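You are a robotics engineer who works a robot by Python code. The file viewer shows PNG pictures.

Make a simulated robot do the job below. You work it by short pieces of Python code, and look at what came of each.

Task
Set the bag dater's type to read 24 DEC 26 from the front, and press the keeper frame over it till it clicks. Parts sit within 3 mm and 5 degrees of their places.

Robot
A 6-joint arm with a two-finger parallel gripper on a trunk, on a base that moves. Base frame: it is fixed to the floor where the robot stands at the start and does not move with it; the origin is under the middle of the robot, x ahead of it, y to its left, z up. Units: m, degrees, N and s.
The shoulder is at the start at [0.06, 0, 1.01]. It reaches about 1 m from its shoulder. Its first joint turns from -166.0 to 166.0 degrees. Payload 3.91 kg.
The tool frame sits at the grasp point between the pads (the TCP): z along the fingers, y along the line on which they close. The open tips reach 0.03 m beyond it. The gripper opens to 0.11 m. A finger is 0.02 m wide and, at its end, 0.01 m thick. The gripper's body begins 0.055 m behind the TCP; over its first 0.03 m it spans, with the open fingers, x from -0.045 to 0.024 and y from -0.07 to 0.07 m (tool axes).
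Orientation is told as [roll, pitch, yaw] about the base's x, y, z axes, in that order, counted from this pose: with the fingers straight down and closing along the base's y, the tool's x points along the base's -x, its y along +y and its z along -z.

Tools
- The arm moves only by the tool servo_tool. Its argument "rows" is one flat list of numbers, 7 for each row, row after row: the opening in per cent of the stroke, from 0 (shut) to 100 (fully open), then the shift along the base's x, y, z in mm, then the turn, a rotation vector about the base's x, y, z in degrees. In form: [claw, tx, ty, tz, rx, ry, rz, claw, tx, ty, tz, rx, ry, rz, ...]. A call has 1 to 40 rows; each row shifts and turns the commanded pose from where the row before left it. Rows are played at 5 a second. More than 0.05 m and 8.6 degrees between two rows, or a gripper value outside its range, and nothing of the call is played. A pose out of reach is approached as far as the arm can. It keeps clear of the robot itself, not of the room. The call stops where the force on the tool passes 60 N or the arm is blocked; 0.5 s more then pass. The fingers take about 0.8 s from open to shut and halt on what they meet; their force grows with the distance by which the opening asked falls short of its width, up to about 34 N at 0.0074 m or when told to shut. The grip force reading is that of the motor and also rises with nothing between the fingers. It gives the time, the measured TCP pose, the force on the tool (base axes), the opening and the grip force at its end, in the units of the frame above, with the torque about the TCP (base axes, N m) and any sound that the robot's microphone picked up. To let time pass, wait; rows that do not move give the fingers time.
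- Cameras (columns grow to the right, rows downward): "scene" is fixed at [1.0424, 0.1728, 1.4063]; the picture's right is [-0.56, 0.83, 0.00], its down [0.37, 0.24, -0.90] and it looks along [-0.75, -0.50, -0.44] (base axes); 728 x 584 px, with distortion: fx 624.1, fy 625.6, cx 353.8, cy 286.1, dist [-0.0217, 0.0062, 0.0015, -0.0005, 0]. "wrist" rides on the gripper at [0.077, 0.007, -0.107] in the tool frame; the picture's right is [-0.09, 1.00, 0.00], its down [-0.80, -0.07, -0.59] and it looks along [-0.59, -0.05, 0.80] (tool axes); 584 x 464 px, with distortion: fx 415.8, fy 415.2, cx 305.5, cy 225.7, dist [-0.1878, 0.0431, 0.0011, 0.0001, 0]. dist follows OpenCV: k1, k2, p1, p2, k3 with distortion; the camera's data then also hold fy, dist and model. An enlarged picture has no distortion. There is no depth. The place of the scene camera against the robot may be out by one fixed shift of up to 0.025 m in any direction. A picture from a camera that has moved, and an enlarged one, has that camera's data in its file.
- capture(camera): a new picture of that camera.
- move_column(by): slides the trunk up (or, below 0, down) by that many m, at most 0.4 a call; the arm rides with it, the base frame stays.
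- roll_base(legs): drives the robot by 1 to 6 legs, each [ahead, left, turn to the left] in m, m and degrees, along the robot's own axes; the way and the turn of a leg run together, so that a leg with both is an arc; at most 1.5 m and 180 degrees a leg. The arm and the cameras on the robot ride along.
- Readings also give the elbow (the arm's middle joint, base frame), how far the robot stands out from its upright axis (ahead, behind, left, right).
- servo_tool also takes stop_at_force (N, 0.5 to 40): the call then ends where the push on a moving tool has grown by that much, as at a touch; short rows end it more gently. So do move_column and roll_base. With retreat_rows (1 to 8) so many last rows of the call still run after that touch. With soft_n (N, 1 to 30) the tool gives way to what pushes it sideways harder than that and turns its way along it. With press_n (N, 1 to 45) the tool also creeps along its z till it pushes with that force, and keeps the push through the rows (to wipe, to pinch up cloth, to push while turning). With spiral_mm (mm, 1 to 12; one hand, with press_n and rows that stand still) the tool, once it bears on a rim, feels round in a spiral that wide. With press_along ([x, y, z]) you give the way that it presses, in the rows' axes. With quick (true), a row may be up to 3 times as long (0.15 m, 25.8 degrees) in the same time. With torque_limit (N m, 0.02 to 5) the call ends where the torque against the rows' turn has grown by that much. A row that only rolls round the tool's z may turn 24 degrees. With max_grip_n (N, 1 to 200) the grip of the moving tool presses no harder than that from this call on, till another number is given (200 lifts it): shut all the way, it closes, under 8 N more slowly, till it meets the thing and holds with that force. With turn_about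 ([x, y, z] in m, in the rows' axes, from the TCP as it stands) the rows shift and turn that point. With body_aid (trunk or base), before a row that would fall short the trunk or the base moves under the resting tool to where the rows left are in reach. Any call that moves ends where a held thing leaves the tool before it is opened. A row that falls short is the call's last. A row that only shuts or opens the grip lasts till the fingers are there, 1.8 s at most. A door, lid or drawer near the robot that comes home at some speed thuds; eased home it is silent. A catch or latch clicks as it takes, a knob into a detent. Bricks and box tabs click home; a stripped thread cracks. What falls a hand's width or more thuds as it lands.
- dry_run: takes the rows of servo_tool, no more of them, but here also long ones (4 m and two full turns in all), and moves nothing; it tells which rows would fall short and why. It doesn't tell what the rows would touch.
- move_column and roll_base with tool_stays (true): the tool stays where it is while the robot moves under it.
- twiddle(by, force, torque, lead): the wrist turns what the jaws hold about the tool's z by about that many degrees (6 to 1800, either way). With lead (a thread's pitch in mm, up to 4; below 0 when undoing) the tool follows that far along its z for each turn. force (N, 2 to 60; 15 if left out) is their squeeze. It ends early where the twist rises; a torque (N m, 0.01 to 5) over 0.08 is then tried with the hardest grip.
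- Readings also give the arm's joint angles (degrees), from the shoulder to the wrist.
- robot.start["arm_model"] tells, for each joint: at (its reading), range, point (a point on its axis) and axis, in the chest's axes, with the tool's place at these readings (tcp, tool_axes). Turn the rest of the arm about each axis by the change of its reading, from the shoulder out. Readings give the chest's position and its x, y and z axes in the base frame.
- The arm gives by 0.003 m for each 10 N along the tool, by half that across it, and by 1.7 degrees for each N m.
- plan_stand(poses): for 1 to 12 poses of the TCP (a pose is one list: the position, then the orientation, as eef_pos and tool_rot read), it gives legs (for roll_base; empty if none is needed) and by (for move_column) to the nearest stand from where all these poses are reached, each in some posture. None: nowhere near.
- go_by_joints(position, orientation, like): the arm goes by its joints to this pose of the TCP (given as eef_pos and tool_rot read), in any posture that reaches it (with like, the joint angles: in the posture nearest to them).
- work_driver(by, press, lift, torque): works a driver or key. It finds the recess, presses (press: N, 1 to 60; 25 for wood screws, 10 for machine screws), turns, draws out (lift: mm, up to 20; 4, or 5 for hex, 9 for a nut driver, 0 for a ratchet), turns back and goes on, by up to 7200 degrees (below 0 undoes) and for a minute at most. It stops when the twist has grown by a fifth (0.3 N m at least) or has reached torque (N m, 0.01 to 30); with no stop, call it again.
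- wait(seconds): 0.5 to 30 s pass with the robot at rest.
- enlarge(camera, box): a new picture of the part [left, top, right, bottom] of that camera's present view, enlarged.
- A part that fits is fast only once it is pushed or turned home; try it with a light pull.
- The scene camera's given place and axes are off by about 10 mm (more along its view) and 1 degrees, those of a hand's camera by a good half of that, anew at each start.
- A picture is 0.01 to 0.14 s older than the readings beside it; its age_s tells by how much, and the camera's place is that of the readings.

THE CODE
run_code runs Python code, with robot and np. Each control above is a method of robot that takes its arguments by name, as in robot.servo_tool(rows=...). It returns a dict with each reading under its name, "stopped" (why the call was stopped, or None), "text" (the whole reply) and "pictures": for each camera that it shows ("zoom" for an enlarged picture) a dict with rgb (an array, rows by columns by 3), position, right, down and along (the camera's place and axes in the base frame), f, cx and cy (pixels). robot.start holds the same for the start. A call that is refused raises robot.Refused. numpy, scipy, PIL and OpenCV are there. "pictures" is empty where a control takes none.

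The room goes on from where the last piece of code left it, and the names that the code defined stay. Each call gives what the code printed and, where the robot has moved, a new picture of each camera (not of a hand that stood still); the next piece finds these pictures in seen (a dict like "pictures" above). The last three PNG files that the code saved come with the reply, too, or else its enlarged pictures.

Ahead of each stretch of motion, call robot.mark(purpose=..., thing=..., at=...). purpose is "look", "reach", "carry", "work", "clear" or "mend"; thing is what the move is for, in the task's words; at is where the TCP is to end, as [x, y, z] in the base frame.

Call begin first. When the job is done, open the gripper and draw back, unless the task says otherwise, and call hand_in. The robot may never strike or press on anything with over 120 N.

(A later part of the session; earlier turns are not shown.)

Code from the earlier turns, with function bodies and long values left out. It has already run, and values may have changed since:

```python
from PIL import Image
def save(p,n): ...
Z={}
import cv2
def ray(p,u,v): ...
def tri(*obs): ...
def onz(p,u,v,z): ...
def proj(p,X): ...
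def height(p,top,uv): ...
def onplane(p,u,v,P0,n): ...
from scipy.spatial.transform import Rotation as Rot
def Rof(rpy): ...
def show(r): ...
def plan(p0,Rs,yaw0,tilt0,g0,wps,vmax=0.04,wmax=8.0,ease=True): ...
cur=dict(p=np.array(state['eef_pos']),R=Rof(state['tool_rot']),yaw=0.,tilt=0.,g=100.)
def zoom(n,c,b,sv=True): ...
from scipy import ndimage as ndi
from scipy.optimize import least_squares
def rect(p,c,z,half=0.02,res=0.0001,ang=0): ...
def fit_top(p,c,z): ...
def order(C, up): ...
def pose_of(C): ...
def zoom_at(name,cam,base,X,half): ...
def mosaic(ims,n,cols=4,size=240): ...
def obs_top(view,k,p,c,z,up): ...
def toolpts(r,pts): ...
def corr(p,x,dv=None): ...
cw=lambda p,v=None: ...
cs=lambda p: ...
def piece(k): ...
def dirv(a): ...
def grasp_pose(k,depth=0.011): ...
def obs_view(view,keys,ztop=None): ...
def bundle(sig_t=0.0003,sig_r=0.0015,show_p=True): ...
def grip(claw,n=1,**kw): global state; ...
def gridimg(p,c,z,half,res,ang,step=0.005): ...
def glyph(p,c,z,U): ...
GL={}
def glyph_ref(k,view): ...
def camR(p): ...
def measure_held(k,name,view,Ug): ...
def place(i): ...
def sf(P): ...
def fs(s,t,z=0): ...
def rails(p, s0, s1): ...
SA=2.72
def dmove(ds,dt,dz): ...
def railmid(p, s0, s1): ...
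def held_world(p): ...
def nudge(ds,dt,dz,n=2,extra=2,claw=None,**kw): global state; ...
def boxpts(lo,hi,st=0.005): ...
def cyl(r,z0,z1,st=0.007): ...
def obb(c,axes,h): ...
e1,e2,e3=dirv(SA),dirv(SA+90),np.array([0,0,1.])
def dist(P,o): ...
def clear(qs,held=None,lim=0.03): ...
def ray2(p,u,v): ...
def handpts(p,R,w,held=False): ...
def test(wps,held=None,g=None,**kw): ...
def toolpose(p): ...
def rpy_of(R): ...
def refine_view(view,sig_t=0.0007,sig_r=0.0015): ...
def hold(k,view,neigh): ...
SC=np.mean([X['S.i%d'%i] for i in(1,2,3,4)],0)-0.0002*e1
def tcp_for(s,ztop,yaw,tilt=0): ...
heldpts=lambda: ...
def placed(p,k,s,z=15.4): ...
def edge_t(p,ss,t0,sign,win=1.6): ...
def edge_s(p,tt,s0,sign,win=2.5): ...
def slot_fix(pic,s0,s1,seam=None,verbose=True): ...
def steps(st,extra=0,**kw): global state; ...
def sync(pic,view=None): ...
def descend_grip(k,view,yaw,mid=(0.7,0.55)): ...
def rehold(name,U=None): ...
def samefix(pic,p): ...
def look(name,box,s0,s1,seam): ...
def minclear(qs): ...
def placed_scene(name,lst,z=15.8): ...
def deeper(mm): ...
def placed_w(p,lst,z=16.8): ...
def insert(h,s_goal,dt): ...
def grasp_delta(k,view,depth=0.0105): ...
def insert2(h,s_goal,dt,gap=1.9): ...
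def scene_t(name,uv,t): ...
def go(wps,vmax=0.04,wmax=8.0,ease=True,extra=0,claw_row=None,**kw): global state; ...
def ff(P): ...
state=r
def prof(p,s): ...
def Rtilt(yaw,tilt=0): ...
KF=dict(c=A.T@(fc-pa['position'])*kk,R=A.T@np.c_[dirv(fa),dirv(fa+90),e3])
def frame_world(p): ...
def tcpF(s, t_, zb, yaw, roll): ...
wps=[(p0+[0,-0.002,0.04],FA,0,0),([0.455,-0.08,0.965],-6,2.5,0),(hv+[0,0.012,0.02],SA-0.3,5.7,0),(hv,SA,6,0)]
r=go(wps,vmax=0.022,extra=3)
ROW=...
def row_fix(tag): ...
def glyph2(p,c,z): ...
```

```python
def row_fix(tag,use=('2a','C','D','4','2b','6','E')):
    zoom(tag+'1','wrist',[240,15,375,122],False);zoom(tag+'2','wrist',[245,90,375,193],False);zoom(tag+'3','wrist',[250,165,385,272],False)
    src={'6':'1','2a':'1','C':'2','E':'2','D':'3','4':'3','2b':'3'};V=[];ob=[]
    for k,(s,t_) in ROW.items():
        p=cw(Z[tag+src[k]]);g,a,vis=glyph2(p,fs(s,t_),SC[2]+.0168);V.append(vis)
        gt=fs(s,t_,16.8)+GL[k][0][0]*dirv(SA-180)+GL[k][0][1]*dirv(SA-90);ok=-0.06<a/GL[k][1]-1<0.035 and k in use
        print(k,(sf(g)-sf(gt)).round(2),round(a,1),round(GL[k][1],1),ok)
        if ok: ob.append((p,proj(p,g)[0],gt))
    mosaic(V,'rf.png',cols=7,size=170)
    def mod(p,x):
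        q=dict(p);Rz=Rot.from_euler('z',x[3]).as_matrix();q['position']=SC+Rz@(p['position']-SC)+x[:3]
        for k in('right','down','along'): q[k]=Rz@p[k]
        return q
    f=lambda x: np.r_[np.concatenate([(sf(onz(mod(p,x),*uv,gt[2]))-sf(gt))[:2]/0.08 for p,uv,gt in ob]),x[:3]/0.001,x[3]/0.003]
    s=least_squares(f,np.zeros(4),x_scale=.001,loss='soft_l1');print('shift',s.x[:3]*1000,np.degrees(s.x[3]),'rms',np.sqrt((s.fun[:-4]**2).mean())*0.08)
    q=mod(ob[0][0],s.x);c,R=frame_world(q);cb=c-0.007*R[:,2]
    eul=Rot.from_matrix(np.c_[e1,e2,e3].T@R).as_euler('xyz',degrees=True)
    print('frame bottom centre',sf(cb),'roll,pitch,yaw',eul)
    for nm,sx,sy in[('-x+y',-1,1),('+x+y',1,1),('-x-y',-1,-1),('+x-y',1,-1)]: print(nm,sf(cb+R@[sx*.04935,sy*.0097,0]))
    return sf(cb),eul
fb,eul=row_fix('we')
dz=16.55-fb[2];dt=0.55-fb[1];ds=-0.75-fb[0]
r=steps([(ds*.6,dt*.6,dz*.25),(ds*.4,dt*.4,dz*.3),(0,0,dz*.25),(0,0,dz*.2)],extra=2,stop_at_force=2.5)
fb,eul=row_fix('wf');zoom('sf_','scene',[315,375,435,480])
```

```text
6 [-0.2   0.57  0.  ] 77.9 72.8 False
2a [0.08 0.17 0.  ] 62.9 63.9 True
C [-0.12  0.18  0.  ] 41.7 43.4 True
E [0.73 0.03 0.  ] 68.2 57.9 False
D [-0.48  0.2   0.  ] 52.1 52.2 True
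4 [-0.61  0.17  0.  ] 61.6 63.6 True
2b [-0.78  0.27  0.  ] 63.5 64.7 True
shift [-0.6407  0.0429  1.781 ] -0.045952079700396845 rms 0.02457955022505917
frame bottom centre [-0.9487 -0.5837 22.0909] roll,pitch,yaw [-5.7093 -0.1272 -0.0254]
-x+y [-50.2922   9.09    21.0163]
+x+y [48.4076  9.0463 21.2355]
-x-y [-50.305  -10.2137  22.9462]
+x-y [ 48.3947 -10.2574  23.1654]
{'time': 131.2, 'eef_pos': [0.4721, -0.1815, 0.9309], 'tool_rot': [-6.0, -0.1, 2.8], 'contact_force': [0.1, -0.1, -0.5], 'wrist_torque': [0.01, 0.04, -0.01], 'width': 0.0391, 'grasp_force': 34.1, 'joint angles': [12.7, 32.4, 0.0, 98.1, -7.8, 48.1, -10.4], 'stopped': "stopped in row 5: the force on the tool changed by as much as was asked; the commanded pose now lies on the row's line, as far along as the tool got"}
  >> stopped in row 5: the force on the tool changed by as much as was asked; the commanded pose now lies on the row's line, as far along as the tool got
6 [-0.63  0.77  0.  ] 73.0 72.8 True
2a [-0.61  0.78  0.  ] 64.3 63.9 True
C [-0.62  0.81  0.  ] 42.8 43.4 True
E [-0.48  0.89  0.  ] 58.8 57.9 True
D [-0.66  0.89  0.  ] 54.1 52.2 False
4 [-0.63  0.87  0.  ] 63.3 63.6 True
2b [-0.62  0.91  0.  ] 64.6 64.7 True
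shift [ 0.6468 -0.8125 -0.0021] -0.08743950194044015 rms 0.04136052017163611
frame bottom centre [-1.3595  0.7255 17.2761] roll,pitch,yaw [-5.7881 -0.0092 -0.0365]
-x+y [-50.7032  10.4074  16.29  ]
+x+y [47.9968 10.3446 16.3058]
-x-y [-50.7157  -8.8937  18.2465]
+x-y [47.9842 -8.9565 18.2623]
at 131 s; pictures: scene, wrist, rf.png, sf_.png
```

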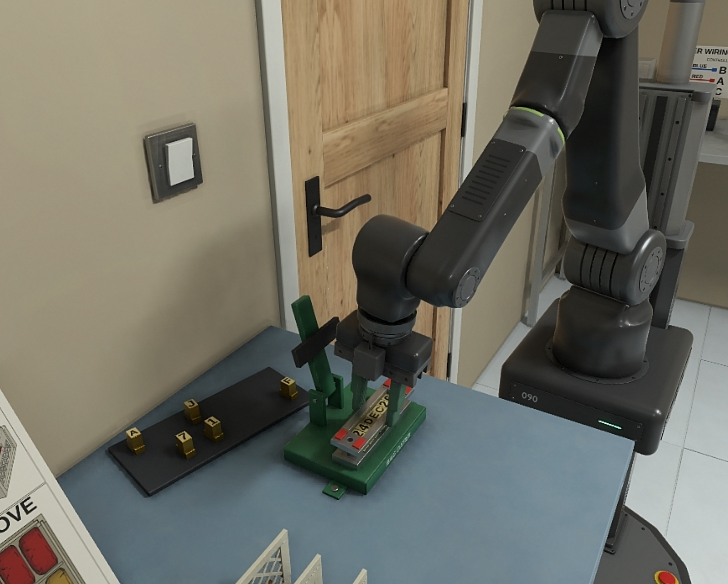

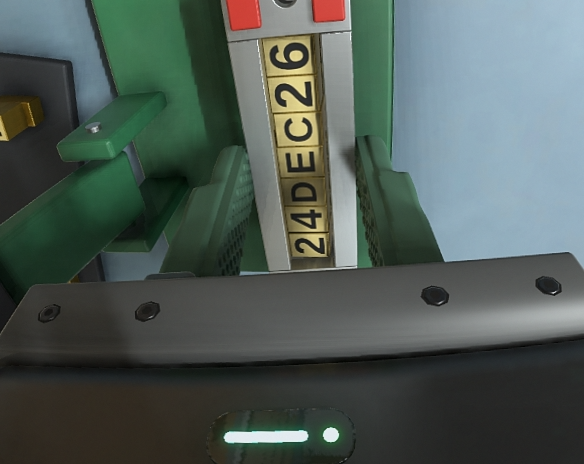

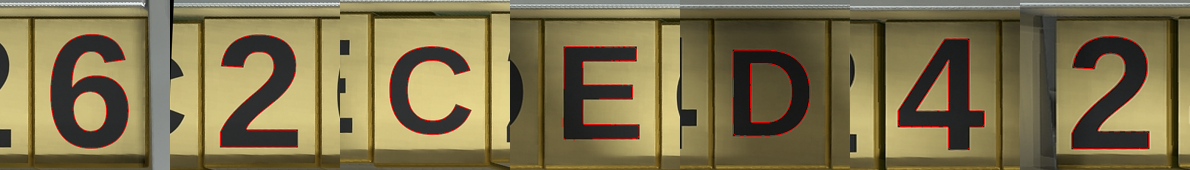

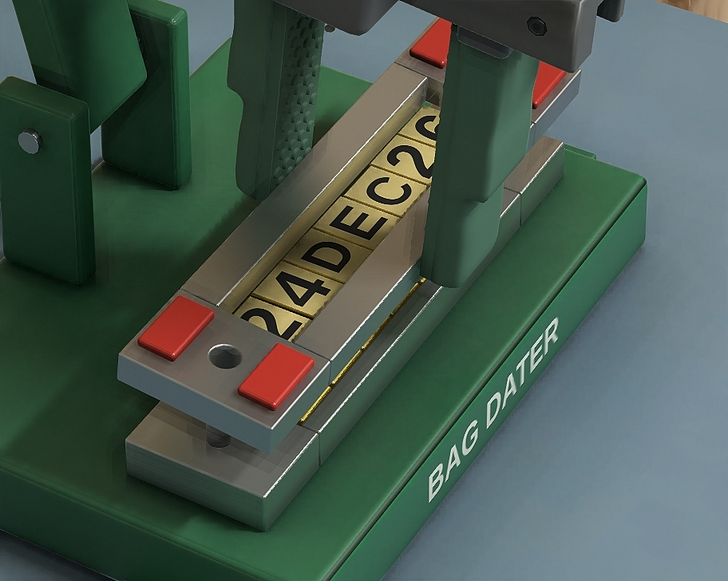

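```python
zoom('x1','wrist',[255,10,345,80]);zoom('x2','wrist',[265,205,355,275]);zoom('x3','scene',[330,405,400,465])
```

```text
at 131 s; pictures: x1.png, x2.png, x3.png
```

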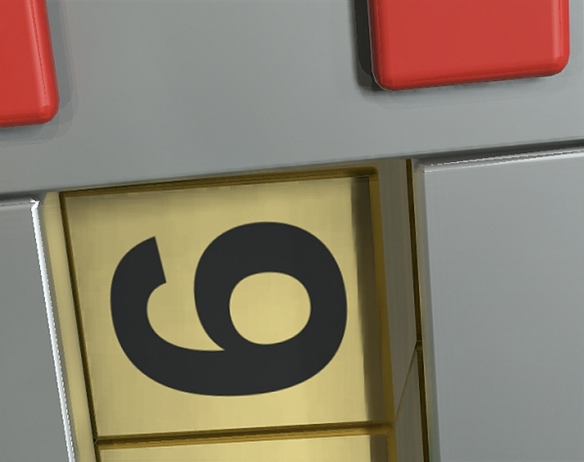

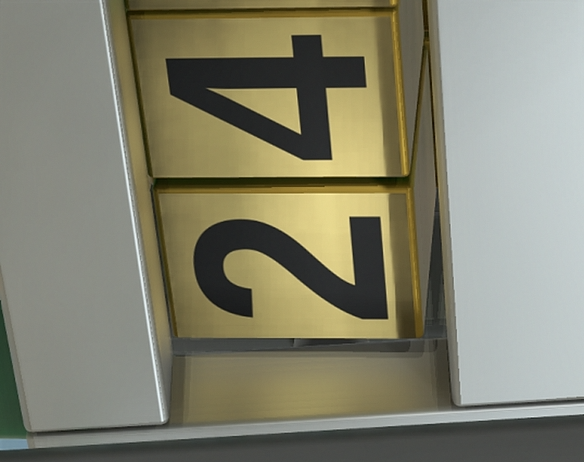

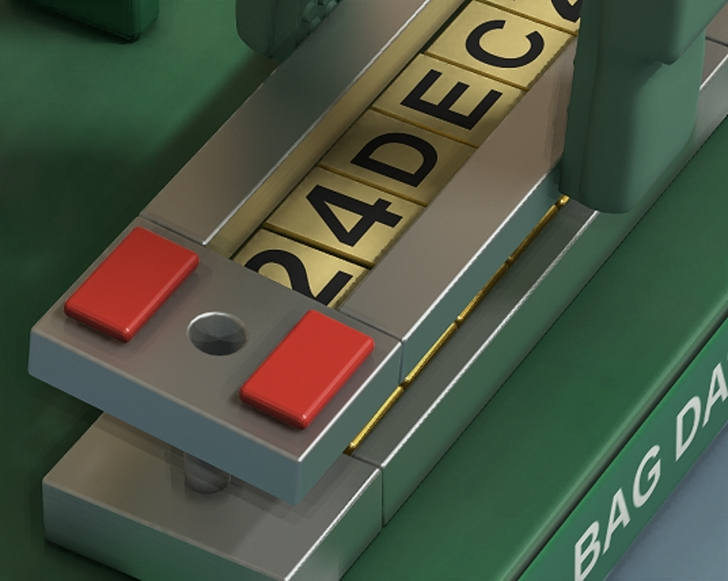

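```python
p=cw(Z['x2']);c,R=frame_world(p)
for uv in [(172,353),(447,350)]: print('wall foot in frame axes',R.T@(onplane(p,*uv,c+R[:,0]*.04935,R[:,0])-c)*1000)
r=nudge(0.45,-1.25,0.0,n=2,extra=3)
fb,eul=row_fix('wg');zoom('x1','wrist',[240,10,380,135]);zoom('x2','wrist',[250,150,380,275])
```

```text
wall foot in frame axes [49.35   -9.6873 -7.4936]
wall foot in frame axes [49.35    9.7551 -5.985 ]
{'time': 132.2, 'eef_pos': [0.4729, -0.1819, 0.931], 'tool_rot': [-6.0, -0.1, 2.8], 'contact_force': [0.0, 0.7, -0.7], 'wrist_torque': [0.0, -0.03, 0.0], 'width': 0.0391, 'grasp_force': 33.9, 'joint angles': [12.9, 32.4, 0.0, 98.1, -7.8, 48.1, -10.6], 'stopped': None}
mean force [-0.14, 0.2, -0.48]
6 [-0.68  0.07  0.  ] 73.3 72.8 True
2a [-0.64  0.05  0.  ] 64.5 63.9 True
C [-0.62  0.05  0.  ] 43.0 43.4 True
E [-0.46  0.08  0.  ] 59.2 57.9 True
D [-0.62  0.06  0.  ] 54.2 52.2 False
4 [-0.55  0.01  0.  ] 63.4 63.6 True
2b [-0.51  0.03  0.  ] 64.7 64.7 True
shift [ 0.7253 -0.0514 -0.2641] 0.028189129676490107 rms 0.03954389843415093
frame bottom centre [-1.3188 -0.2667 17.2168] roll,pitch,yaw [-5.6618 -0.1184 -0.0369]
-x+y [-50.6605   9.4178  16.1578]
+x+y [48.0392  9.3542 16.3618]
-x-y [-50.6769  -9.8876  18.0717]
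+x-y [48.0228 -9.9511 18.2757]
at 132 s; pictures: scene, wrist, rf.png, x1.png, x2.png
```

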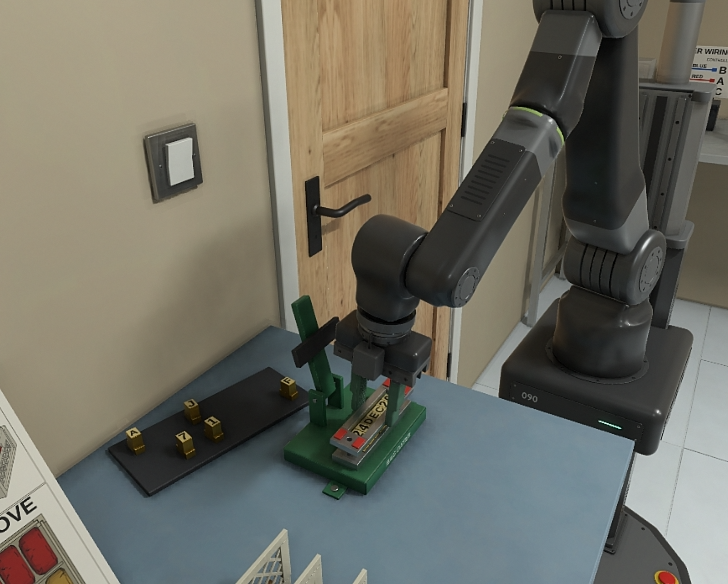

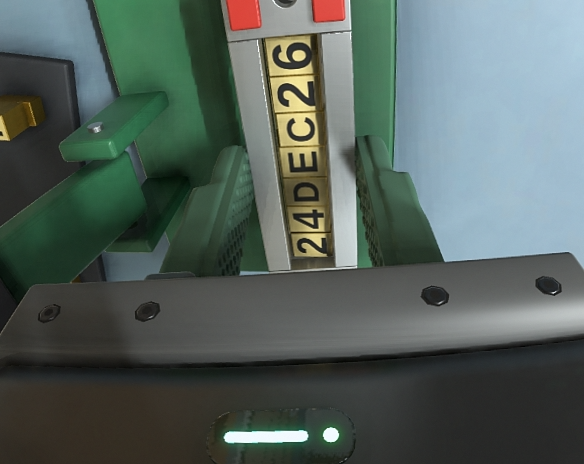

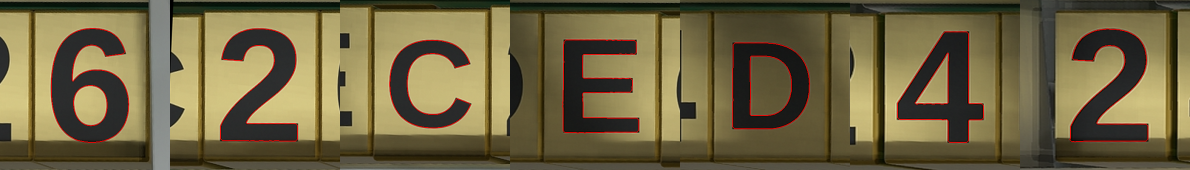

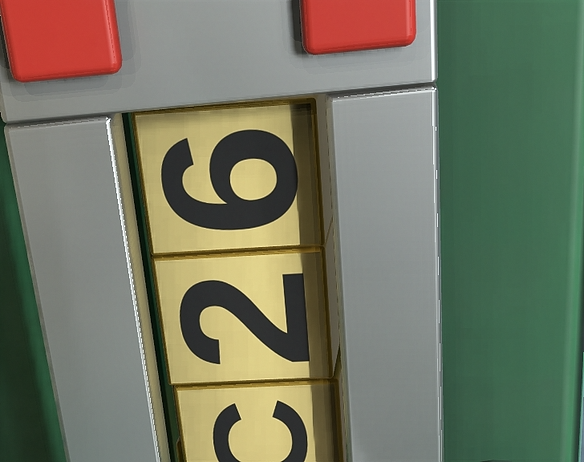

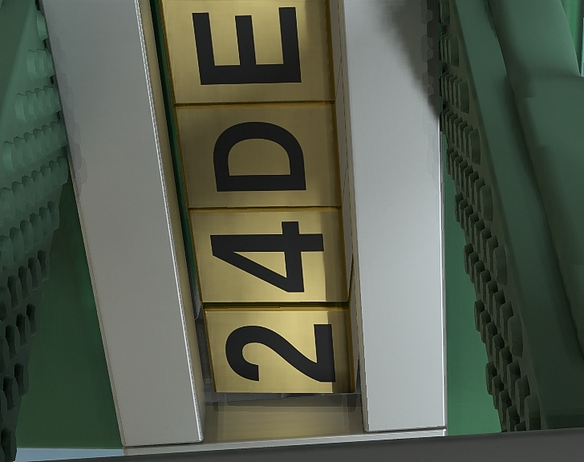

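```python
zoom('x4','wrist',[275,228,345,272],False);p=cw(Z['x4']);c,R=frame_world(p);im=cv2.resize(np.array(p['rgb']),None,fx=2,fy=2,interpolation=cv2.INTER_CUBIC)
im=np.clip(im.astype(float)*1.5,0,255).astype('uint8')
for z,col in[(0,(255,0,0)),(-.007,(0,255,0)),(-.008,(0,128,255))]:
    for uv in proj(p,np.array([c+R@[.04935,sy*.0097,z] for sy in(-1,1)])): cv2.circle(im,tuple(int(v) for v in uv*2),3,col,-1)
Image.fromarray(im[150:800]).save('g1.png')
print(robot.wait(seconds=0.5)['text'] if False else state['text'])
```

```text
time: 132.2
eef_pos: [0.4729, -0.1819, 0.931]
tool_rot: [-6.0, -0.1, 2.8]
contact_force: [0.0, 0.7, -0.7]
mean force: [-0.14, 0.2, -0.48]
wrist_torque: [0.0, -0.03, 0.0]
width: 0.0391
grasp_force: 33.9
joint angles: [12.9, 32.4, 0.0, 98.1, -7.8, 48.1, -10.6]
elbow: [0.2431, -0.0434, 1.4015]
joints allow a turn about the tool's z of: [180.0, -160.0]
trunk travel left (down, up): [-0.425, 0.115]
robot x, y, heading: [-0.0032, -0.0014, -0.1]
stands out: [0.53, 0.28, 0.28, 0.28]
chest position: [0.001, -0.0016, 1.0097]
chest axes: [[1.0, 0.0, -0.001], [0.0, 1.0, 0.0005], [0.001, -0.0005, 1.0]]
at 132 s; pictures: g1.png
```

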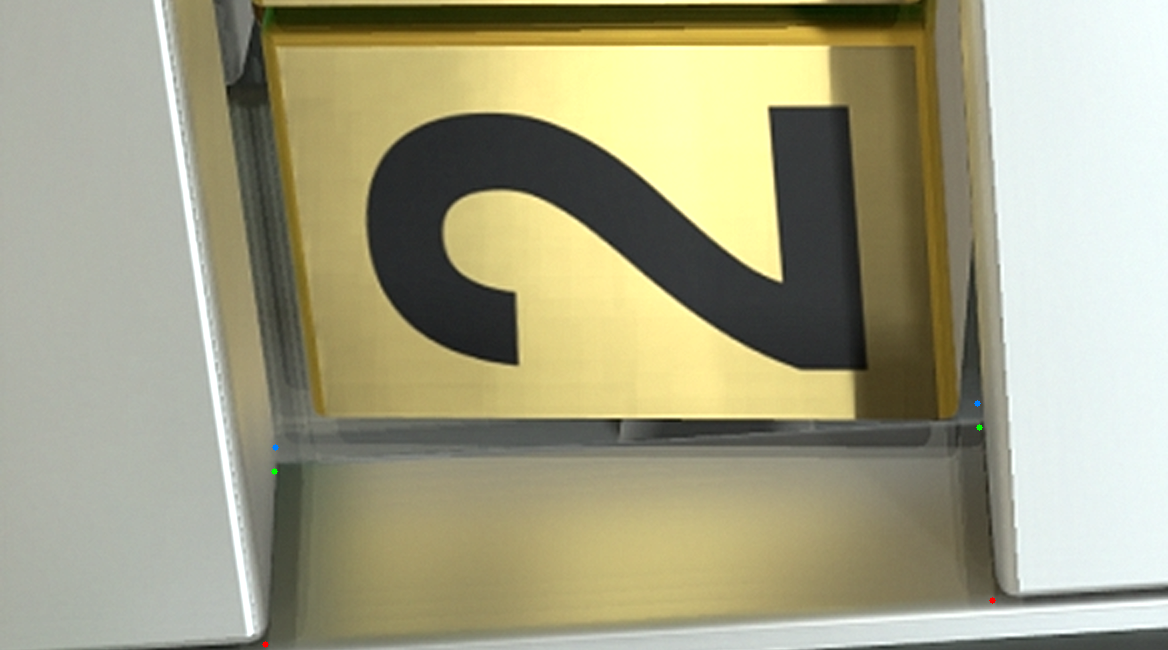

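```python
r=nudge(0.55,0.0,0.1,n=1,extra=4)
fb,eul=row_fix('wh');zoom('x4','wrist',[275,228,345,272])
```

```text
{'time': 133.3, 'eef_pos': [0.4727, -0.1819, 0.9311], 'tool_rot': [-6.0, -0.1, 2.8], 'contact_force': [0.3, 0.8, -1.4], 'wrist_torque': [0.03, -0.02, 0.02], 'width': 0.0391, 'grasp_force': 33.8, 'joint angles': [12.9, 32.5, 0.0, 97.9, -7.7, 48.1, -10.6], 'stopped': None}
mean force [0.0, 0.35, -0.99]
6 [-0.35  0.48  0.  ] 73.6 72.8 True
2a [-0.28  0.46  0.  ] 64.6 63.9 True
C [-0.24  0.21  0.  ] 43.1 43.4 True
E [0.94 0.83 0.  ] 73.5 57.9 False
D [-0.19  0.5   0.  ] 54.1 52.2 False
4 [-0.08  0.47  0.  ] 63.9 63.6 True
2b [-0.03  0.5   0.  ] 65.0 64.7 True
shift [ 0.4915 -0.517  -0.5297] -0.021980098150236757 rms 0.07928567212166673
frame bottom centre [-0.4159 -0.6816 17.1542] roll,pitch,yaw [-5.7378 -0.1743 -0.038 ]
-x+y [-49.7563   9.0025  16.0343]
+x+y [48.9432  8.937  16.3346]
-x-y [-49.775  -10.3003  17.9739]
+x-y [ 48.9245 -10.3658  18.2741]
at 133 s; pictures: scene, wrist, rf.png, x4.png
```

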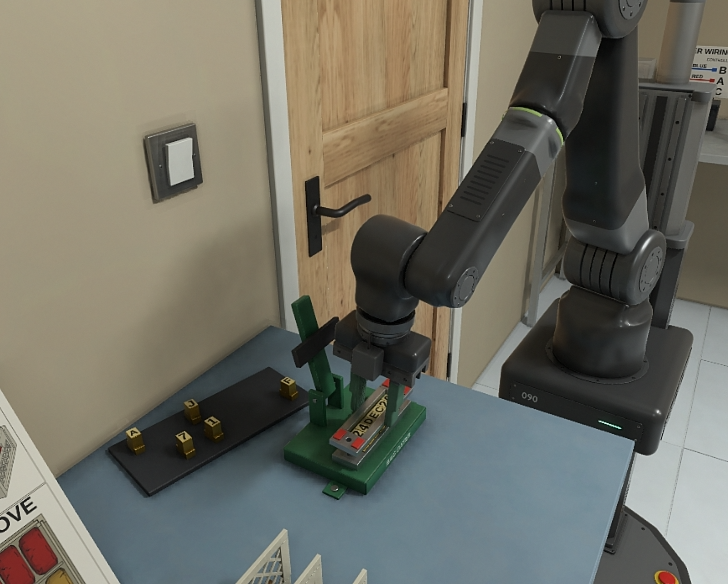

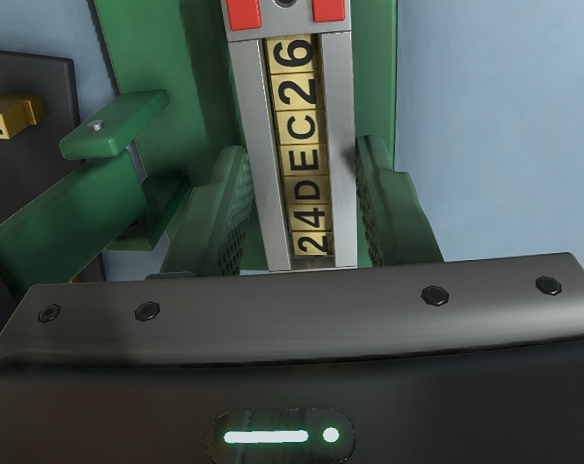

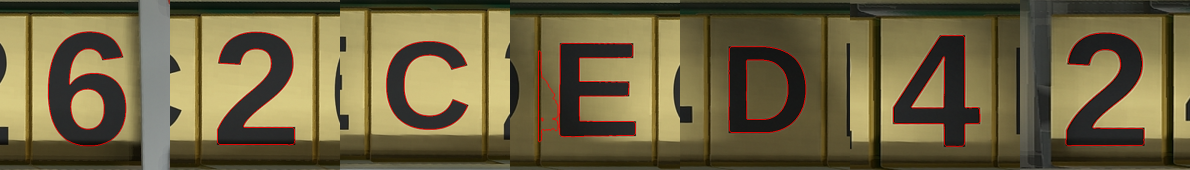

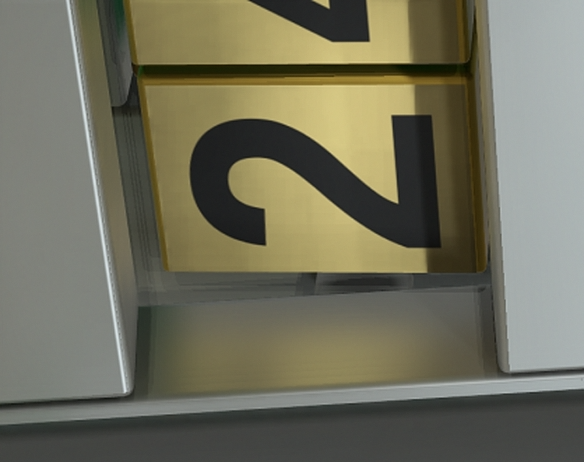

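```python
def fsteps(st,extra=0,**kw):
    global state
    v=KF['tool']+KF['Rt']@[0,0,-0.007];rows=[];ro=cur['tilt'];P=[cur['p']];RO=[ro]
    for a,b,c,dr in st:
        Rp,Rn=Rtilt(cur['yaw'],ro),Rtilt(cur['yaw'],ro+dr);ro+=dr
        d=e1*a+e2*b+e3*c-(Rn-Rp)@v*1000;rows.append([cur['g'],*d,*Rot.from_matrix(Rn@Rp.T).as_rotvec(degrees=True)]);P.append(P[-1]+d/1000);RO.append(ro)
    rows+=[[cur['g'],0,0,0,0,0,0]]*extra
    r=robot.servo_tool(rows=np.ravel(rows).tolist(),**kw);state=r;show(r);print(r.get('mean force'));P=np.array(P)
    if r['stopped']:
        o=np.argsort(P[:,2]);z=r['eef_pos'][2];cur['p']=np.array([np.interp(z,P[o,2],P[o,i]) for i in range(3)]);cur['tilt']=float(np.interp(z,P[o,2],np.array(RO)[o]))
    else: cur['p']=P[-1];cur['tilt']=ro
    cur['R']=Rtilt(cur['yaw'],cur['tilt']);return r
ROW['C']=(-14.9,0.09)
r=fsteps([(0,0,-1.2,0),(0,0.1,-1.4,-1.0),(0,0.15,-1.4,-1.7),(0,0.15,-1.4,-1.7),(0,0.15,-1.2,-1.3),(0.1,0,-1.2,0)],extra=3,stop_at_force=3.5)
fb,eul=row_fix('wi');zoom('si','scene',[315,375,435,480])
```

```text
{'time': 135.3, 'eef_pos': [0.4731, -0.1855, 0.9231], 'tool_rot': [-0.6, 0.0, 2.9], 'contact_force': [0.2, -0.1, -0.9], 'wrist_torque': [0.02, -0.02, 0.0], 'width': 0.0391, 'grasp_force': 33.4, 'joint angles': [15.6, 33.9, 0.0, 95.3, -0.6, 50.6, -18.1], 'stopped': None}
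[-0.05, -0.11, -1.2]
6 [ 1.27 -0.22  0.  ] 73.0 72.8 True
2a [ 1.3  -0.22  0.  ] 64.2 63.9 True
C [ 1.32 -0.18  0.  ] 42.9 43.4 True
E [ 1.48 -0.13  0.  ] 59.8 57.9 True
D [ 1.32 -0.14  0.  ] 52.8 52.2 True
4 [ 1.38 -0.2   0.  ] 63.0 63.6 True
2b [ 1.35 -0.1   0.  ] 64.4 64.7 True
shift [-1.2516  0.1011 -0.1619] -0.060130830624422725 rms 0.04563133161780975
frame bottom centre [-0.5512 -0.5593 10.1145] roll,pitch,yaw [-0.2934 -0.0512  0.0614]
-x+y [-49.9115   9.0876  10.0207]
+x+y [48.7884  9.1934 10.109 ]
-x-y [-49.8908 -10.3121  10.12  ]
+x-y [ 48.8091 -10.2063  10.2083]
at 135 s; pictures: scene, wrist, rf.png, si.png
```

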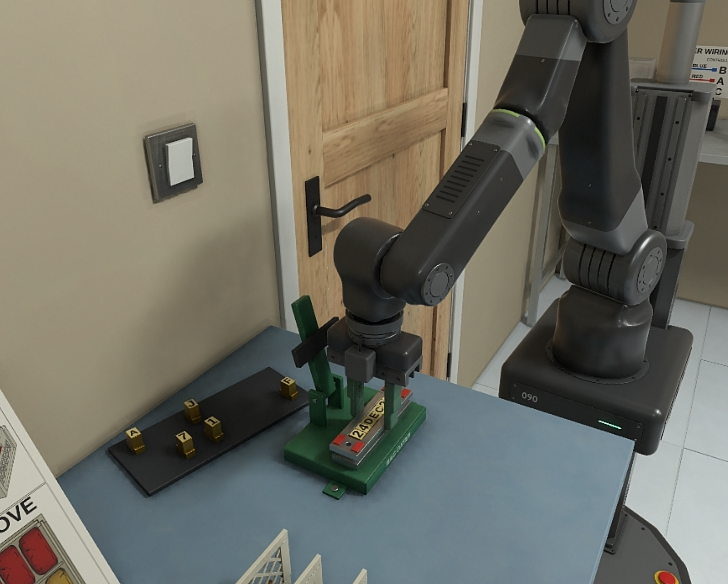

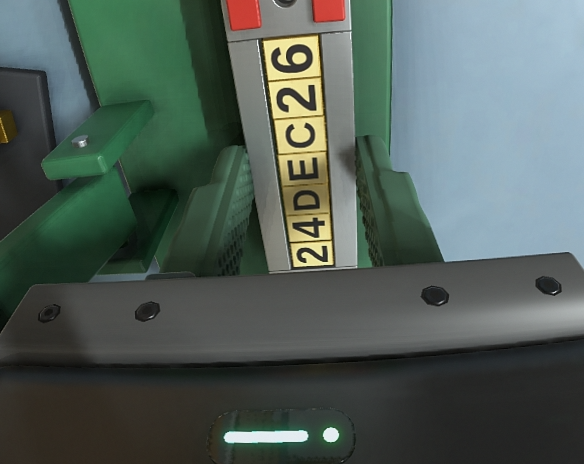

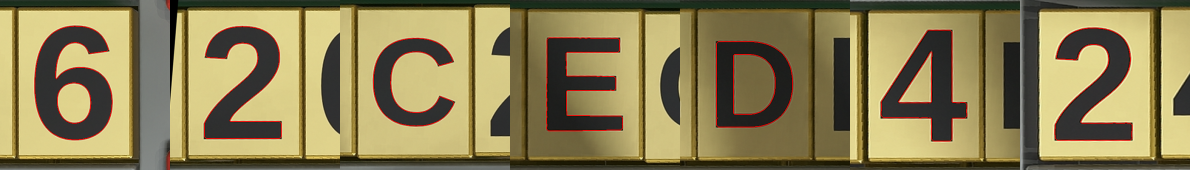

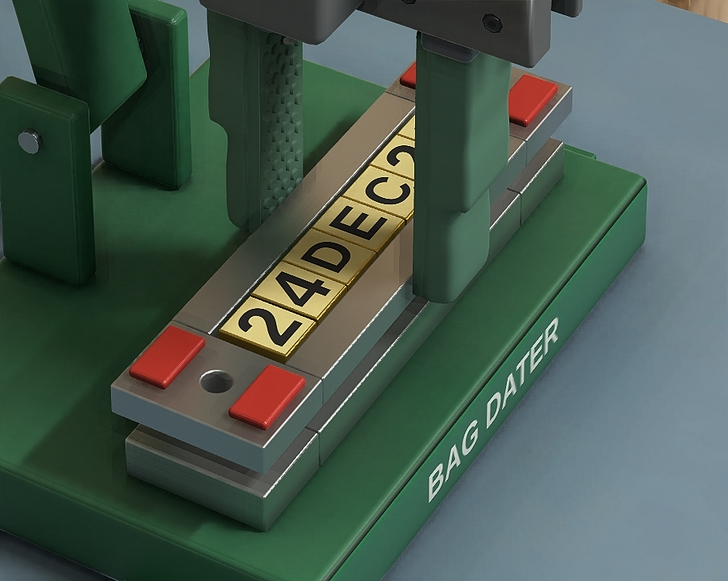

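```python
robot.mark(purpose='work',thing='keeper frame',at=tcpF(0,0,0,SA,0).tolist())
r=fsteps([(0.35,0.35,-1.2,-0.2),(0.1,0.1,-1.5,0)]+[(0,0,-1.5,0)]*6,stop_at_force=8)
print(r['text'])
fb,eul=row_fix('wj');zoom('sj','scene',[315,375,435,480])
```

```text
{'time': 137.6, 'eef_pos': [0.4724, -0.184, 0.915], 'tool_rot': [-0.1, 0.1, 2.8], 'contact_force': [-1.5, -2.2, -1.2], 'wrist_torque': [-0.01, -0.01, -0.03], 'width': 0.0391, 'grasp_force': 34.0, 'joint angles': [15.6, 34.8, 0.0, 95.6, -0.3, 49.6, -18.3], 'stopped': "stopped in row 8: the force on the tool changed by as much as was asked; the commanded pose now lies on the row's line, as far along as the tool got"}
  >> heard: snap
  >> stopped in row 8: the force on the tool changed by as much as was asked; the commanded pose now lies on the row's line, as far along as the tool got
None
time: 137.6
eef_pos: [0.4724, -0.184, 0.915]
tool_rot: [-0.1, 0.1, 2.8]
contact_force: [-1.5, -2.2, -1.2]
wrist_torque: [-0.01, -0.01, -0.03]
width: 0.0391
grasp_force: 34.0
joint angles: [15.6, 34.8, 0.0, 95.6, -0.3, 49.6, -18.3]
elbow: [0.2583, -0.0519, 1.3908]
joints allow a turn about the tool's z of: [190.0, -150.0]
trunk travel left (down, up): [-0.425, 0.115]
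robot x, y, heading: [-0.0032, -0.0014, -0.1]
stands out: [0.545, 0.28, 0.28, 0.28]
chest position: [0.0009, -0.0018, 1.0096]
chest axes: [[1.0, 0.0, -0.0009], [0.0, 1.0, 0.0007], [0.0009, -0.0007, 1.0]]
heard: snap
stopped in row 8: the force on the tool changed by as much as was asked; the commanded pose now lies on the row's line, as far along as the tool got
6 [-0.5   0.45  0.  ] 73.7 72.8 True
2a [-0.39  0.47  0.  ] 65.0 63.9 True
C [-0.3   0.52  0.  ] 43.4 43.4 True
E [-0.07  0.57  0.  ] 59.8 57.9 True
D [-0.16  0.58  0.  ] 54.4 52.2 False
4 [0.01 0.57 0.  ] 64.2 63.6 True
2b [ 2.27 -0.07  0.  ] 122.1 64.7 False
shift [ 0.7552 -0.5558 -0.9409] -0.08890264294670437 rms 0.036855736613362805
frame bottom centre [-0.4867 -0.025   1.7318] roll,pitch,yaw [ 0.063  -0.0813  0.0555]
-x+y [-49.8461   9.6272   1.6724]
+x+y [48.8538  9.7227  1.8124]
-x-y [-49.8272  -9.7728   1.6511]
+x-y [48.8726 -9.6772  1.7911]
at 138 s; pictures: scene, wrist, rf.png, sj.png
```

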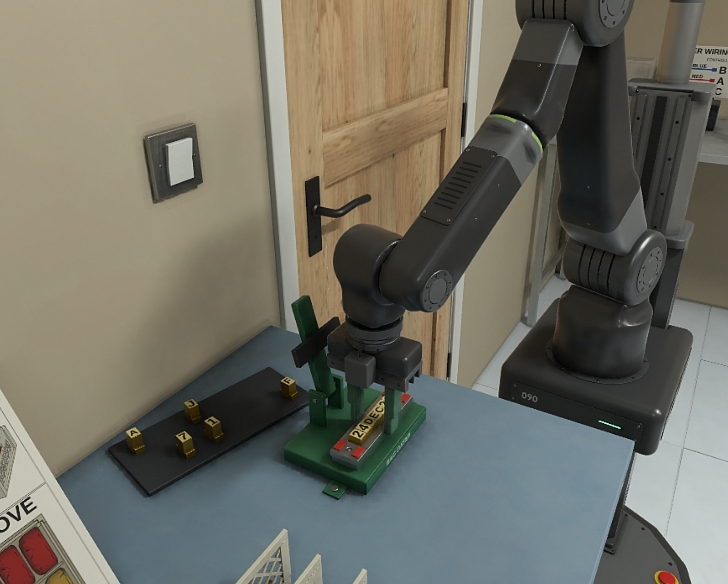

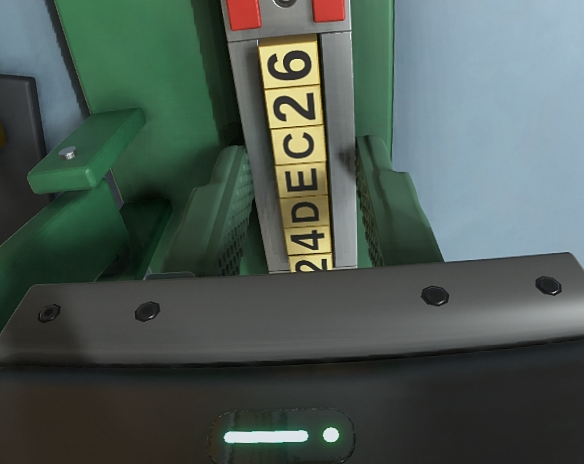

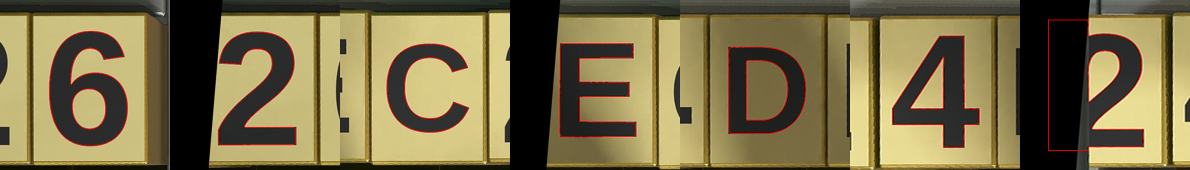

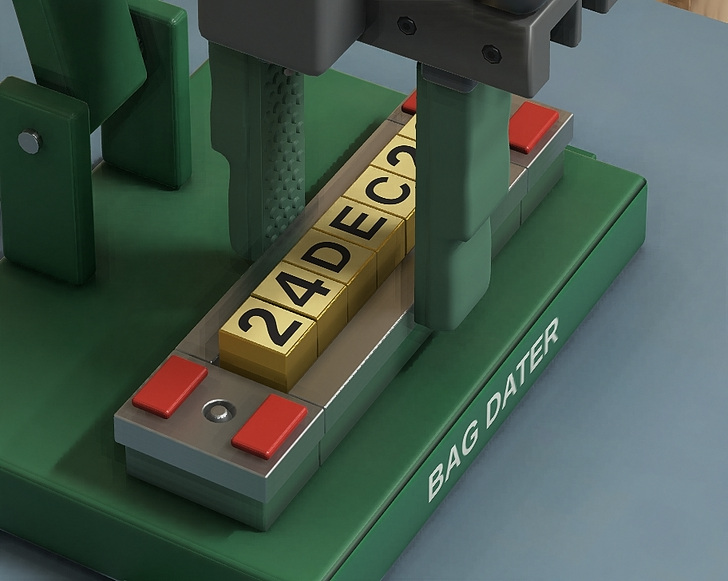

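```python
zoom('k1','scene',[322,432,392,487]);zoom('k2','scene',[375,378,435,426]);zoom('k3','wrist',[240,0,340,60])
for nm,pts in [('k1',[(74.85,19.6),(74.85,-19.6),(62.15,0)]),('k2',[(-74.85,19.6),(-49.35,19.6)])]:
    for s,t_ in pts: print(nm,s,t_,proj(cs(Z[nm]),np.array([fs(s,t_,z) for z in(0,7,8,9)])).round(1).tolist())
```

```text
k1 74.85 19.6 [[368.4, 360.5], [367.6, 314.6], [367.5, 308.1], [367.4, 301.5]]
k1 74.85 -19.6 [[86.9, 243.3], [85.0, 198.0], [84.7, 191.5], [84.4, 185.0]]
k1 62.15 0 [[282.3, 236.8], [281.2, 191.5], [281.0, 185.0], [280.9, 178.5]]
k2 -74.85 19.6 [[457.0, 269.7], [458.6, 220.2], [458.9, 213.2], [459.1, 206.1]]
k2 -49.35 19.6 [[355.7, 390.4], [357.0, 340.3], [357.2, 333.2], [357.4, 326.0]]
at 138 s; pictures: k1.png, k2.png, k3.png
```

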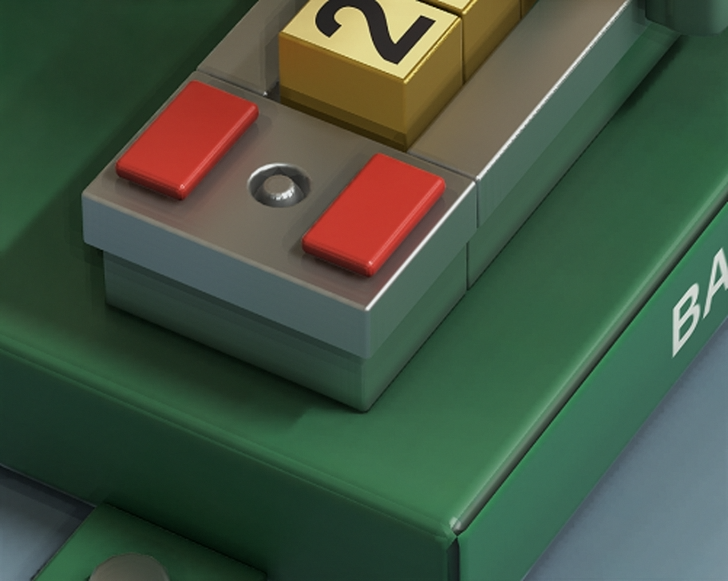

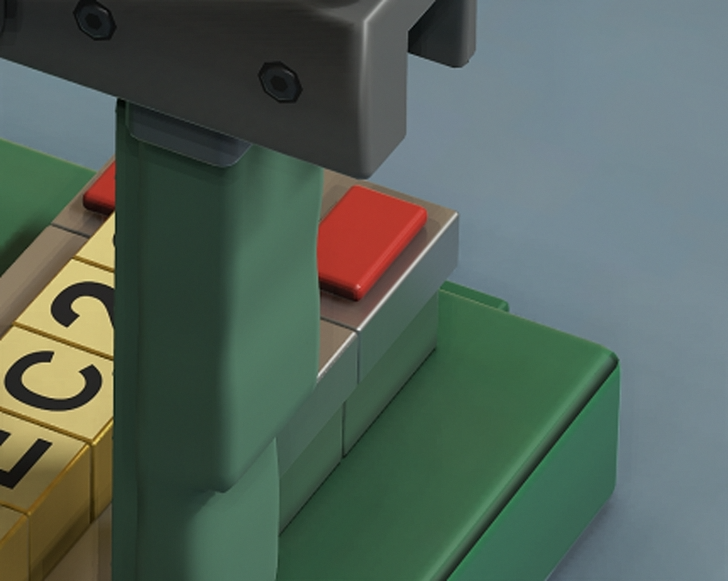

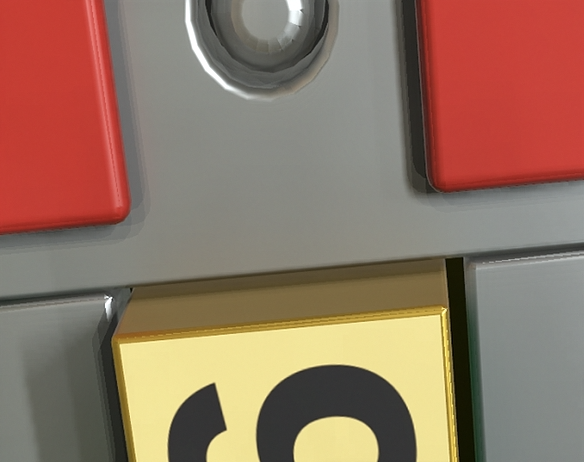

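```python
r=fsteps([(0,0,-1.5,0)]*5,stop_at_force=18)
z_before=r['eef_pos'][2]
r=fsteps([(0,0,0.6,0)]*2+[(0,0,0.4,0)],extra=4)
zoom('k1b','scene',[322,432,392,487]);zoom('k2b','scene',[375,378,435,426])
print(z_before,r['eef_pos'][2])
```

```text
{'time': 138.8, 'eef_pos': [0.4724, -0.184, 0.915], 'tool_rot': [-0.1, 0.0, 2.8], 'contact_force': [-1.9, -1.2, 15.7], 'wrist_torque': [0.05, 0.06, -0.07], 'width': 0.0391, 'grasp_force': 34.6, 'joint angles': [15.7, 35.0, 0.0, 95.4, -0.3, 49.6, -18.3], 'stopped': None}
None
{'time': 140.3, 'eef_pos': [0.4724, -0.184, 0.915], 'tool_rot': [-0.1, 0.0, 2.8], 'contact_force': [-1.9, -1.2, 13.3], 'wrist_torque': [0.03, 0.04, 0.0], 'width': 0.0391, 'grasp_force': 34.1, 'joint angles': [15.7, 34.9, 0.0, 95.4, -0.3, 49.6, -18.3], 'stopped': None}
[-2.07, -1.14, 13.7]
0.915 0.915
at 140 s; pictures: scene, wrist, k1b.png, k2b.png
```

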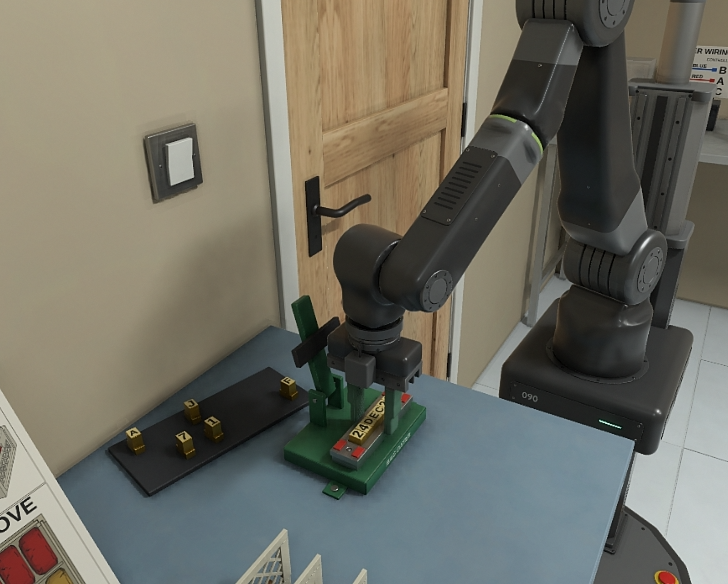

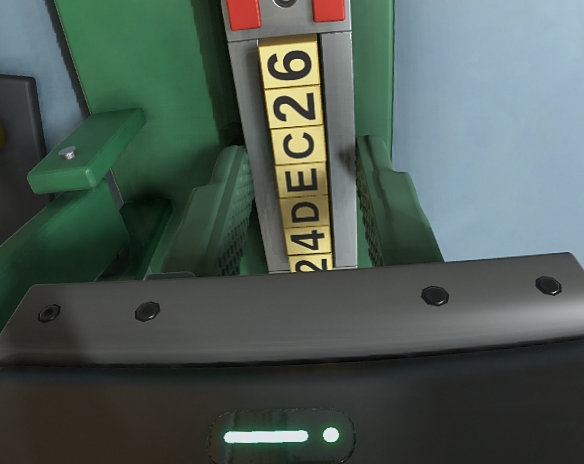

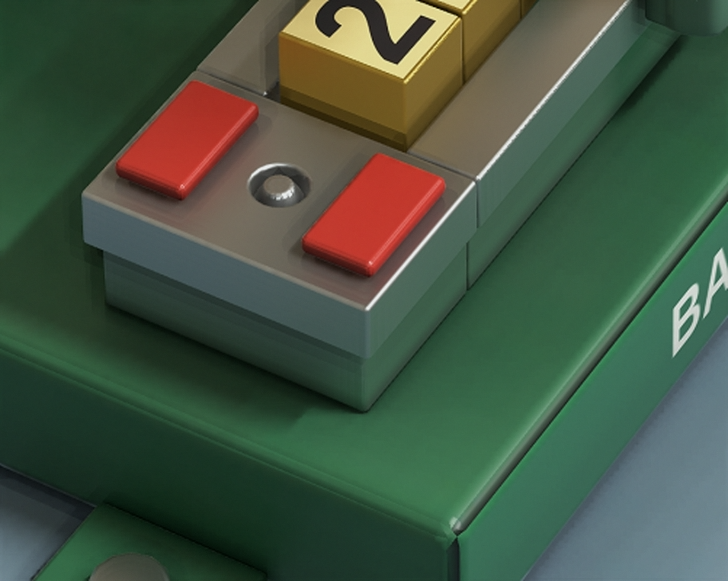

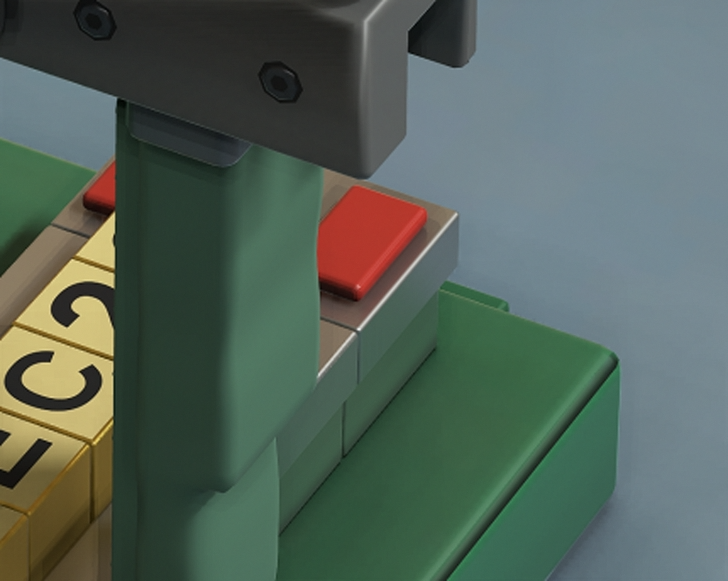

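```python
r=fsteps([(0,0,2.2,0),(0,0,2.2,0),(0,0,1.7,0),(0,0,1.0,0),(0,0,0.7,0)],extra=4)
zoom('k1c','scene',[322,432,392,487]);zoom('k2c','scene',[375,378,435,426])
print(np.abs(Z['k1c']['rgb'].astype(float)-Z['k1b']['rgb']).mean())
```

```text
{'time': 142.2, 'eef_pos': [0.4724, -0.184, 0.915], 'tool_rot': [-0.1, 0.1, 2.8], 'contact_force': [-2.1, -1.3, -8.2], 'wrist_torque': [-0.04, -0.04, 0.02], 'width': 0.0391, 'grasp_force': 34.0, 'joint angles': [15.7, 34.7, 0.0, 95.6, -0.3, 49.6, -18.3], 'stopped': None}
[-1.63, -1.35, -7.25]
0.9494595335817366
at 142 s; pictures: scene, wrist, k1c.png, k2c.png
```

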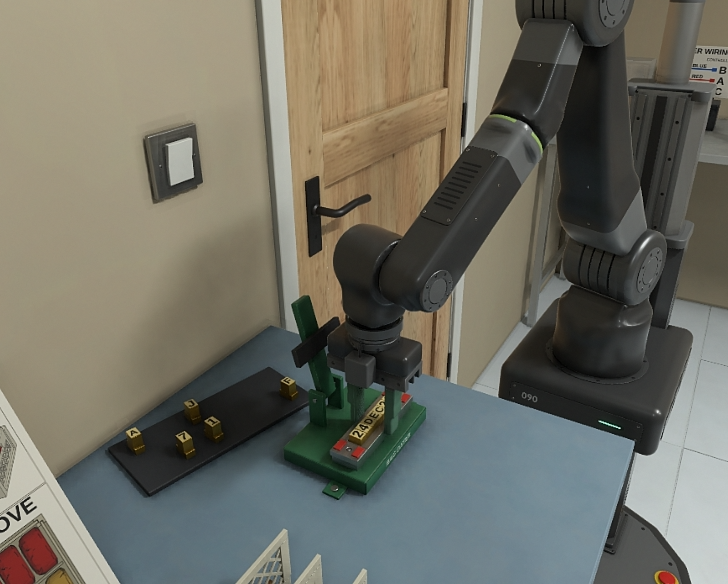

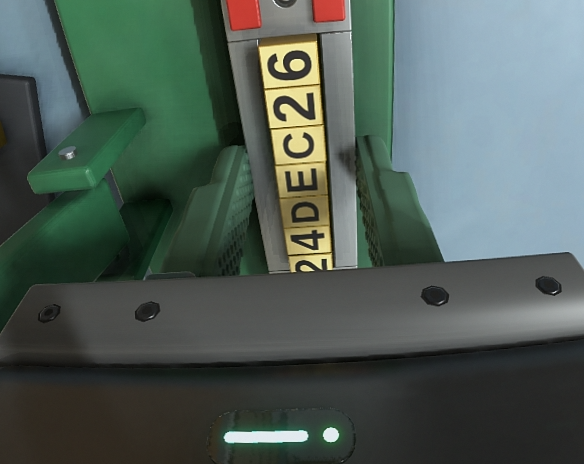

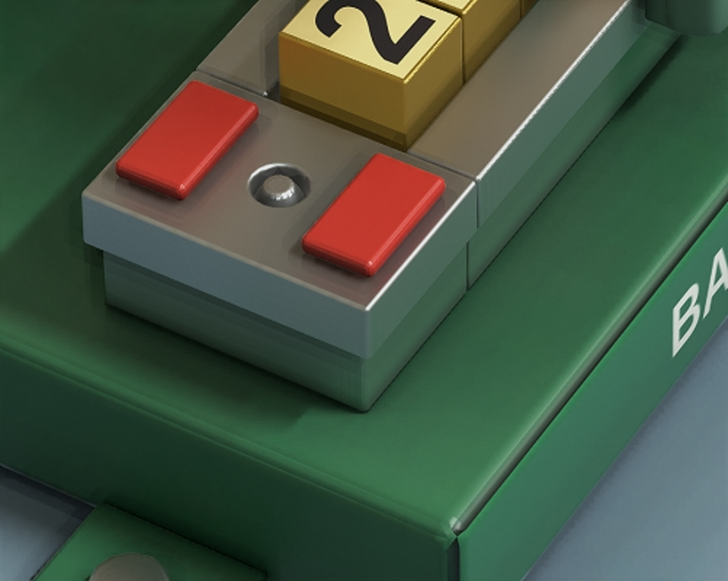

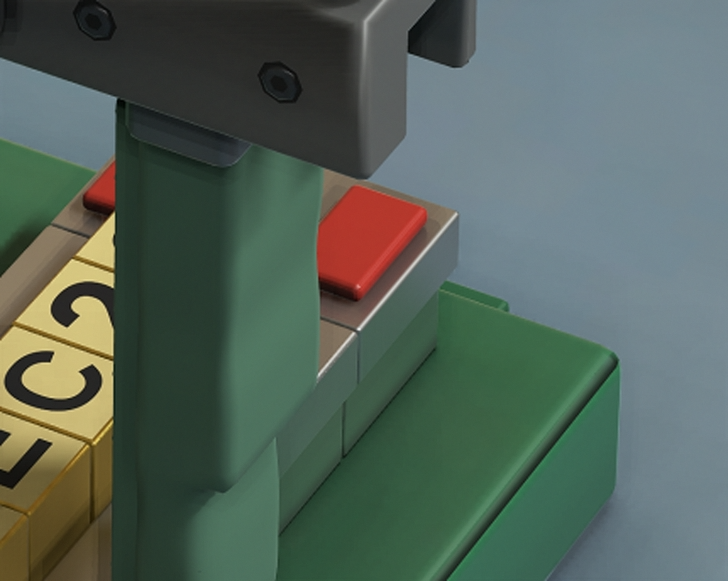

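```python
end=np.array([0.43,-0.09,1.06])
robot.mark(purpose='clear',thing='keeper frame',at=end.tolist())
r=robot.servo_tool(rows=[0,0,0,-2.0,0,0,0, 55,0,0,0,0,0,0]);state=r;show(r);cur['p']=cur['p']-[0,0,0.002];cur['g']=55
assert r['width']>0.05
r=go([(cur['p']+[0,0.001,0.035],SA,cur['tilt'],55),(end,SA,0,55)],vmax=0.03,extra=1)
zoom('fin1','scene',[320,380,430,480]);zoom('fin2','scene',[95,330,330,510]);zoom('fin3','scene',[120,105,230,215])
placed_scene('fin1',[('6',-42),('2a',-28),('C',-14),('E',-1),('D',13),('4',26.5),('2b',41)],17)
```

```text
{'time': 143.7, 'eef_pos': [0.4731, -0.1843, 0.9155], 'tool_rot': [-0.1, 0.1, 2.8], 'contact_force': [0.2, 0.2, 0.4], 'wrist_torque': [0.0, 0.02, -0.02], 'width': 0.0603, 'grasp_force': 0.0, 'joint angles': [15.6, 34.8, 0.0, 95.7, -0.3, 49.6, -18.3], 'stopped': None}
{'time': 146.6, 'eef_pos': [0.4292, -0.0902, 1.0585], 'tool_rot': [-0.1, 0.1, 2.8], 'contact_force': [-0.2, -0.4, 0.4], 'wrist_torque': [0.01, -0.01, 0.0], 'width': 0.0603, 'grasp_force': 0.0, 'joint angles': [3.8, 13.9, 0.0, 96.9, -0.2, 69.2, -6.6], 'stopped': None}
6 [-42.2665  -0.4476  17.    ] 74.3
2a [-28.4843  -0.4344  17.    ] 65.7
C [-14.7277  -0.0664  17.    ] 44.1
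E [-0.8199 -0.5494 17.    ] 59.0
D [12.857  -0.5558 17.    ] 54.3
4 [26.7607 -0.7224 17.    ] 64.2
2b [41.1173 -0.2958 17.    ] 65.8
at 147 s; pictures: scene, wrist, fin1.png, fin2.png, fin3.png
```

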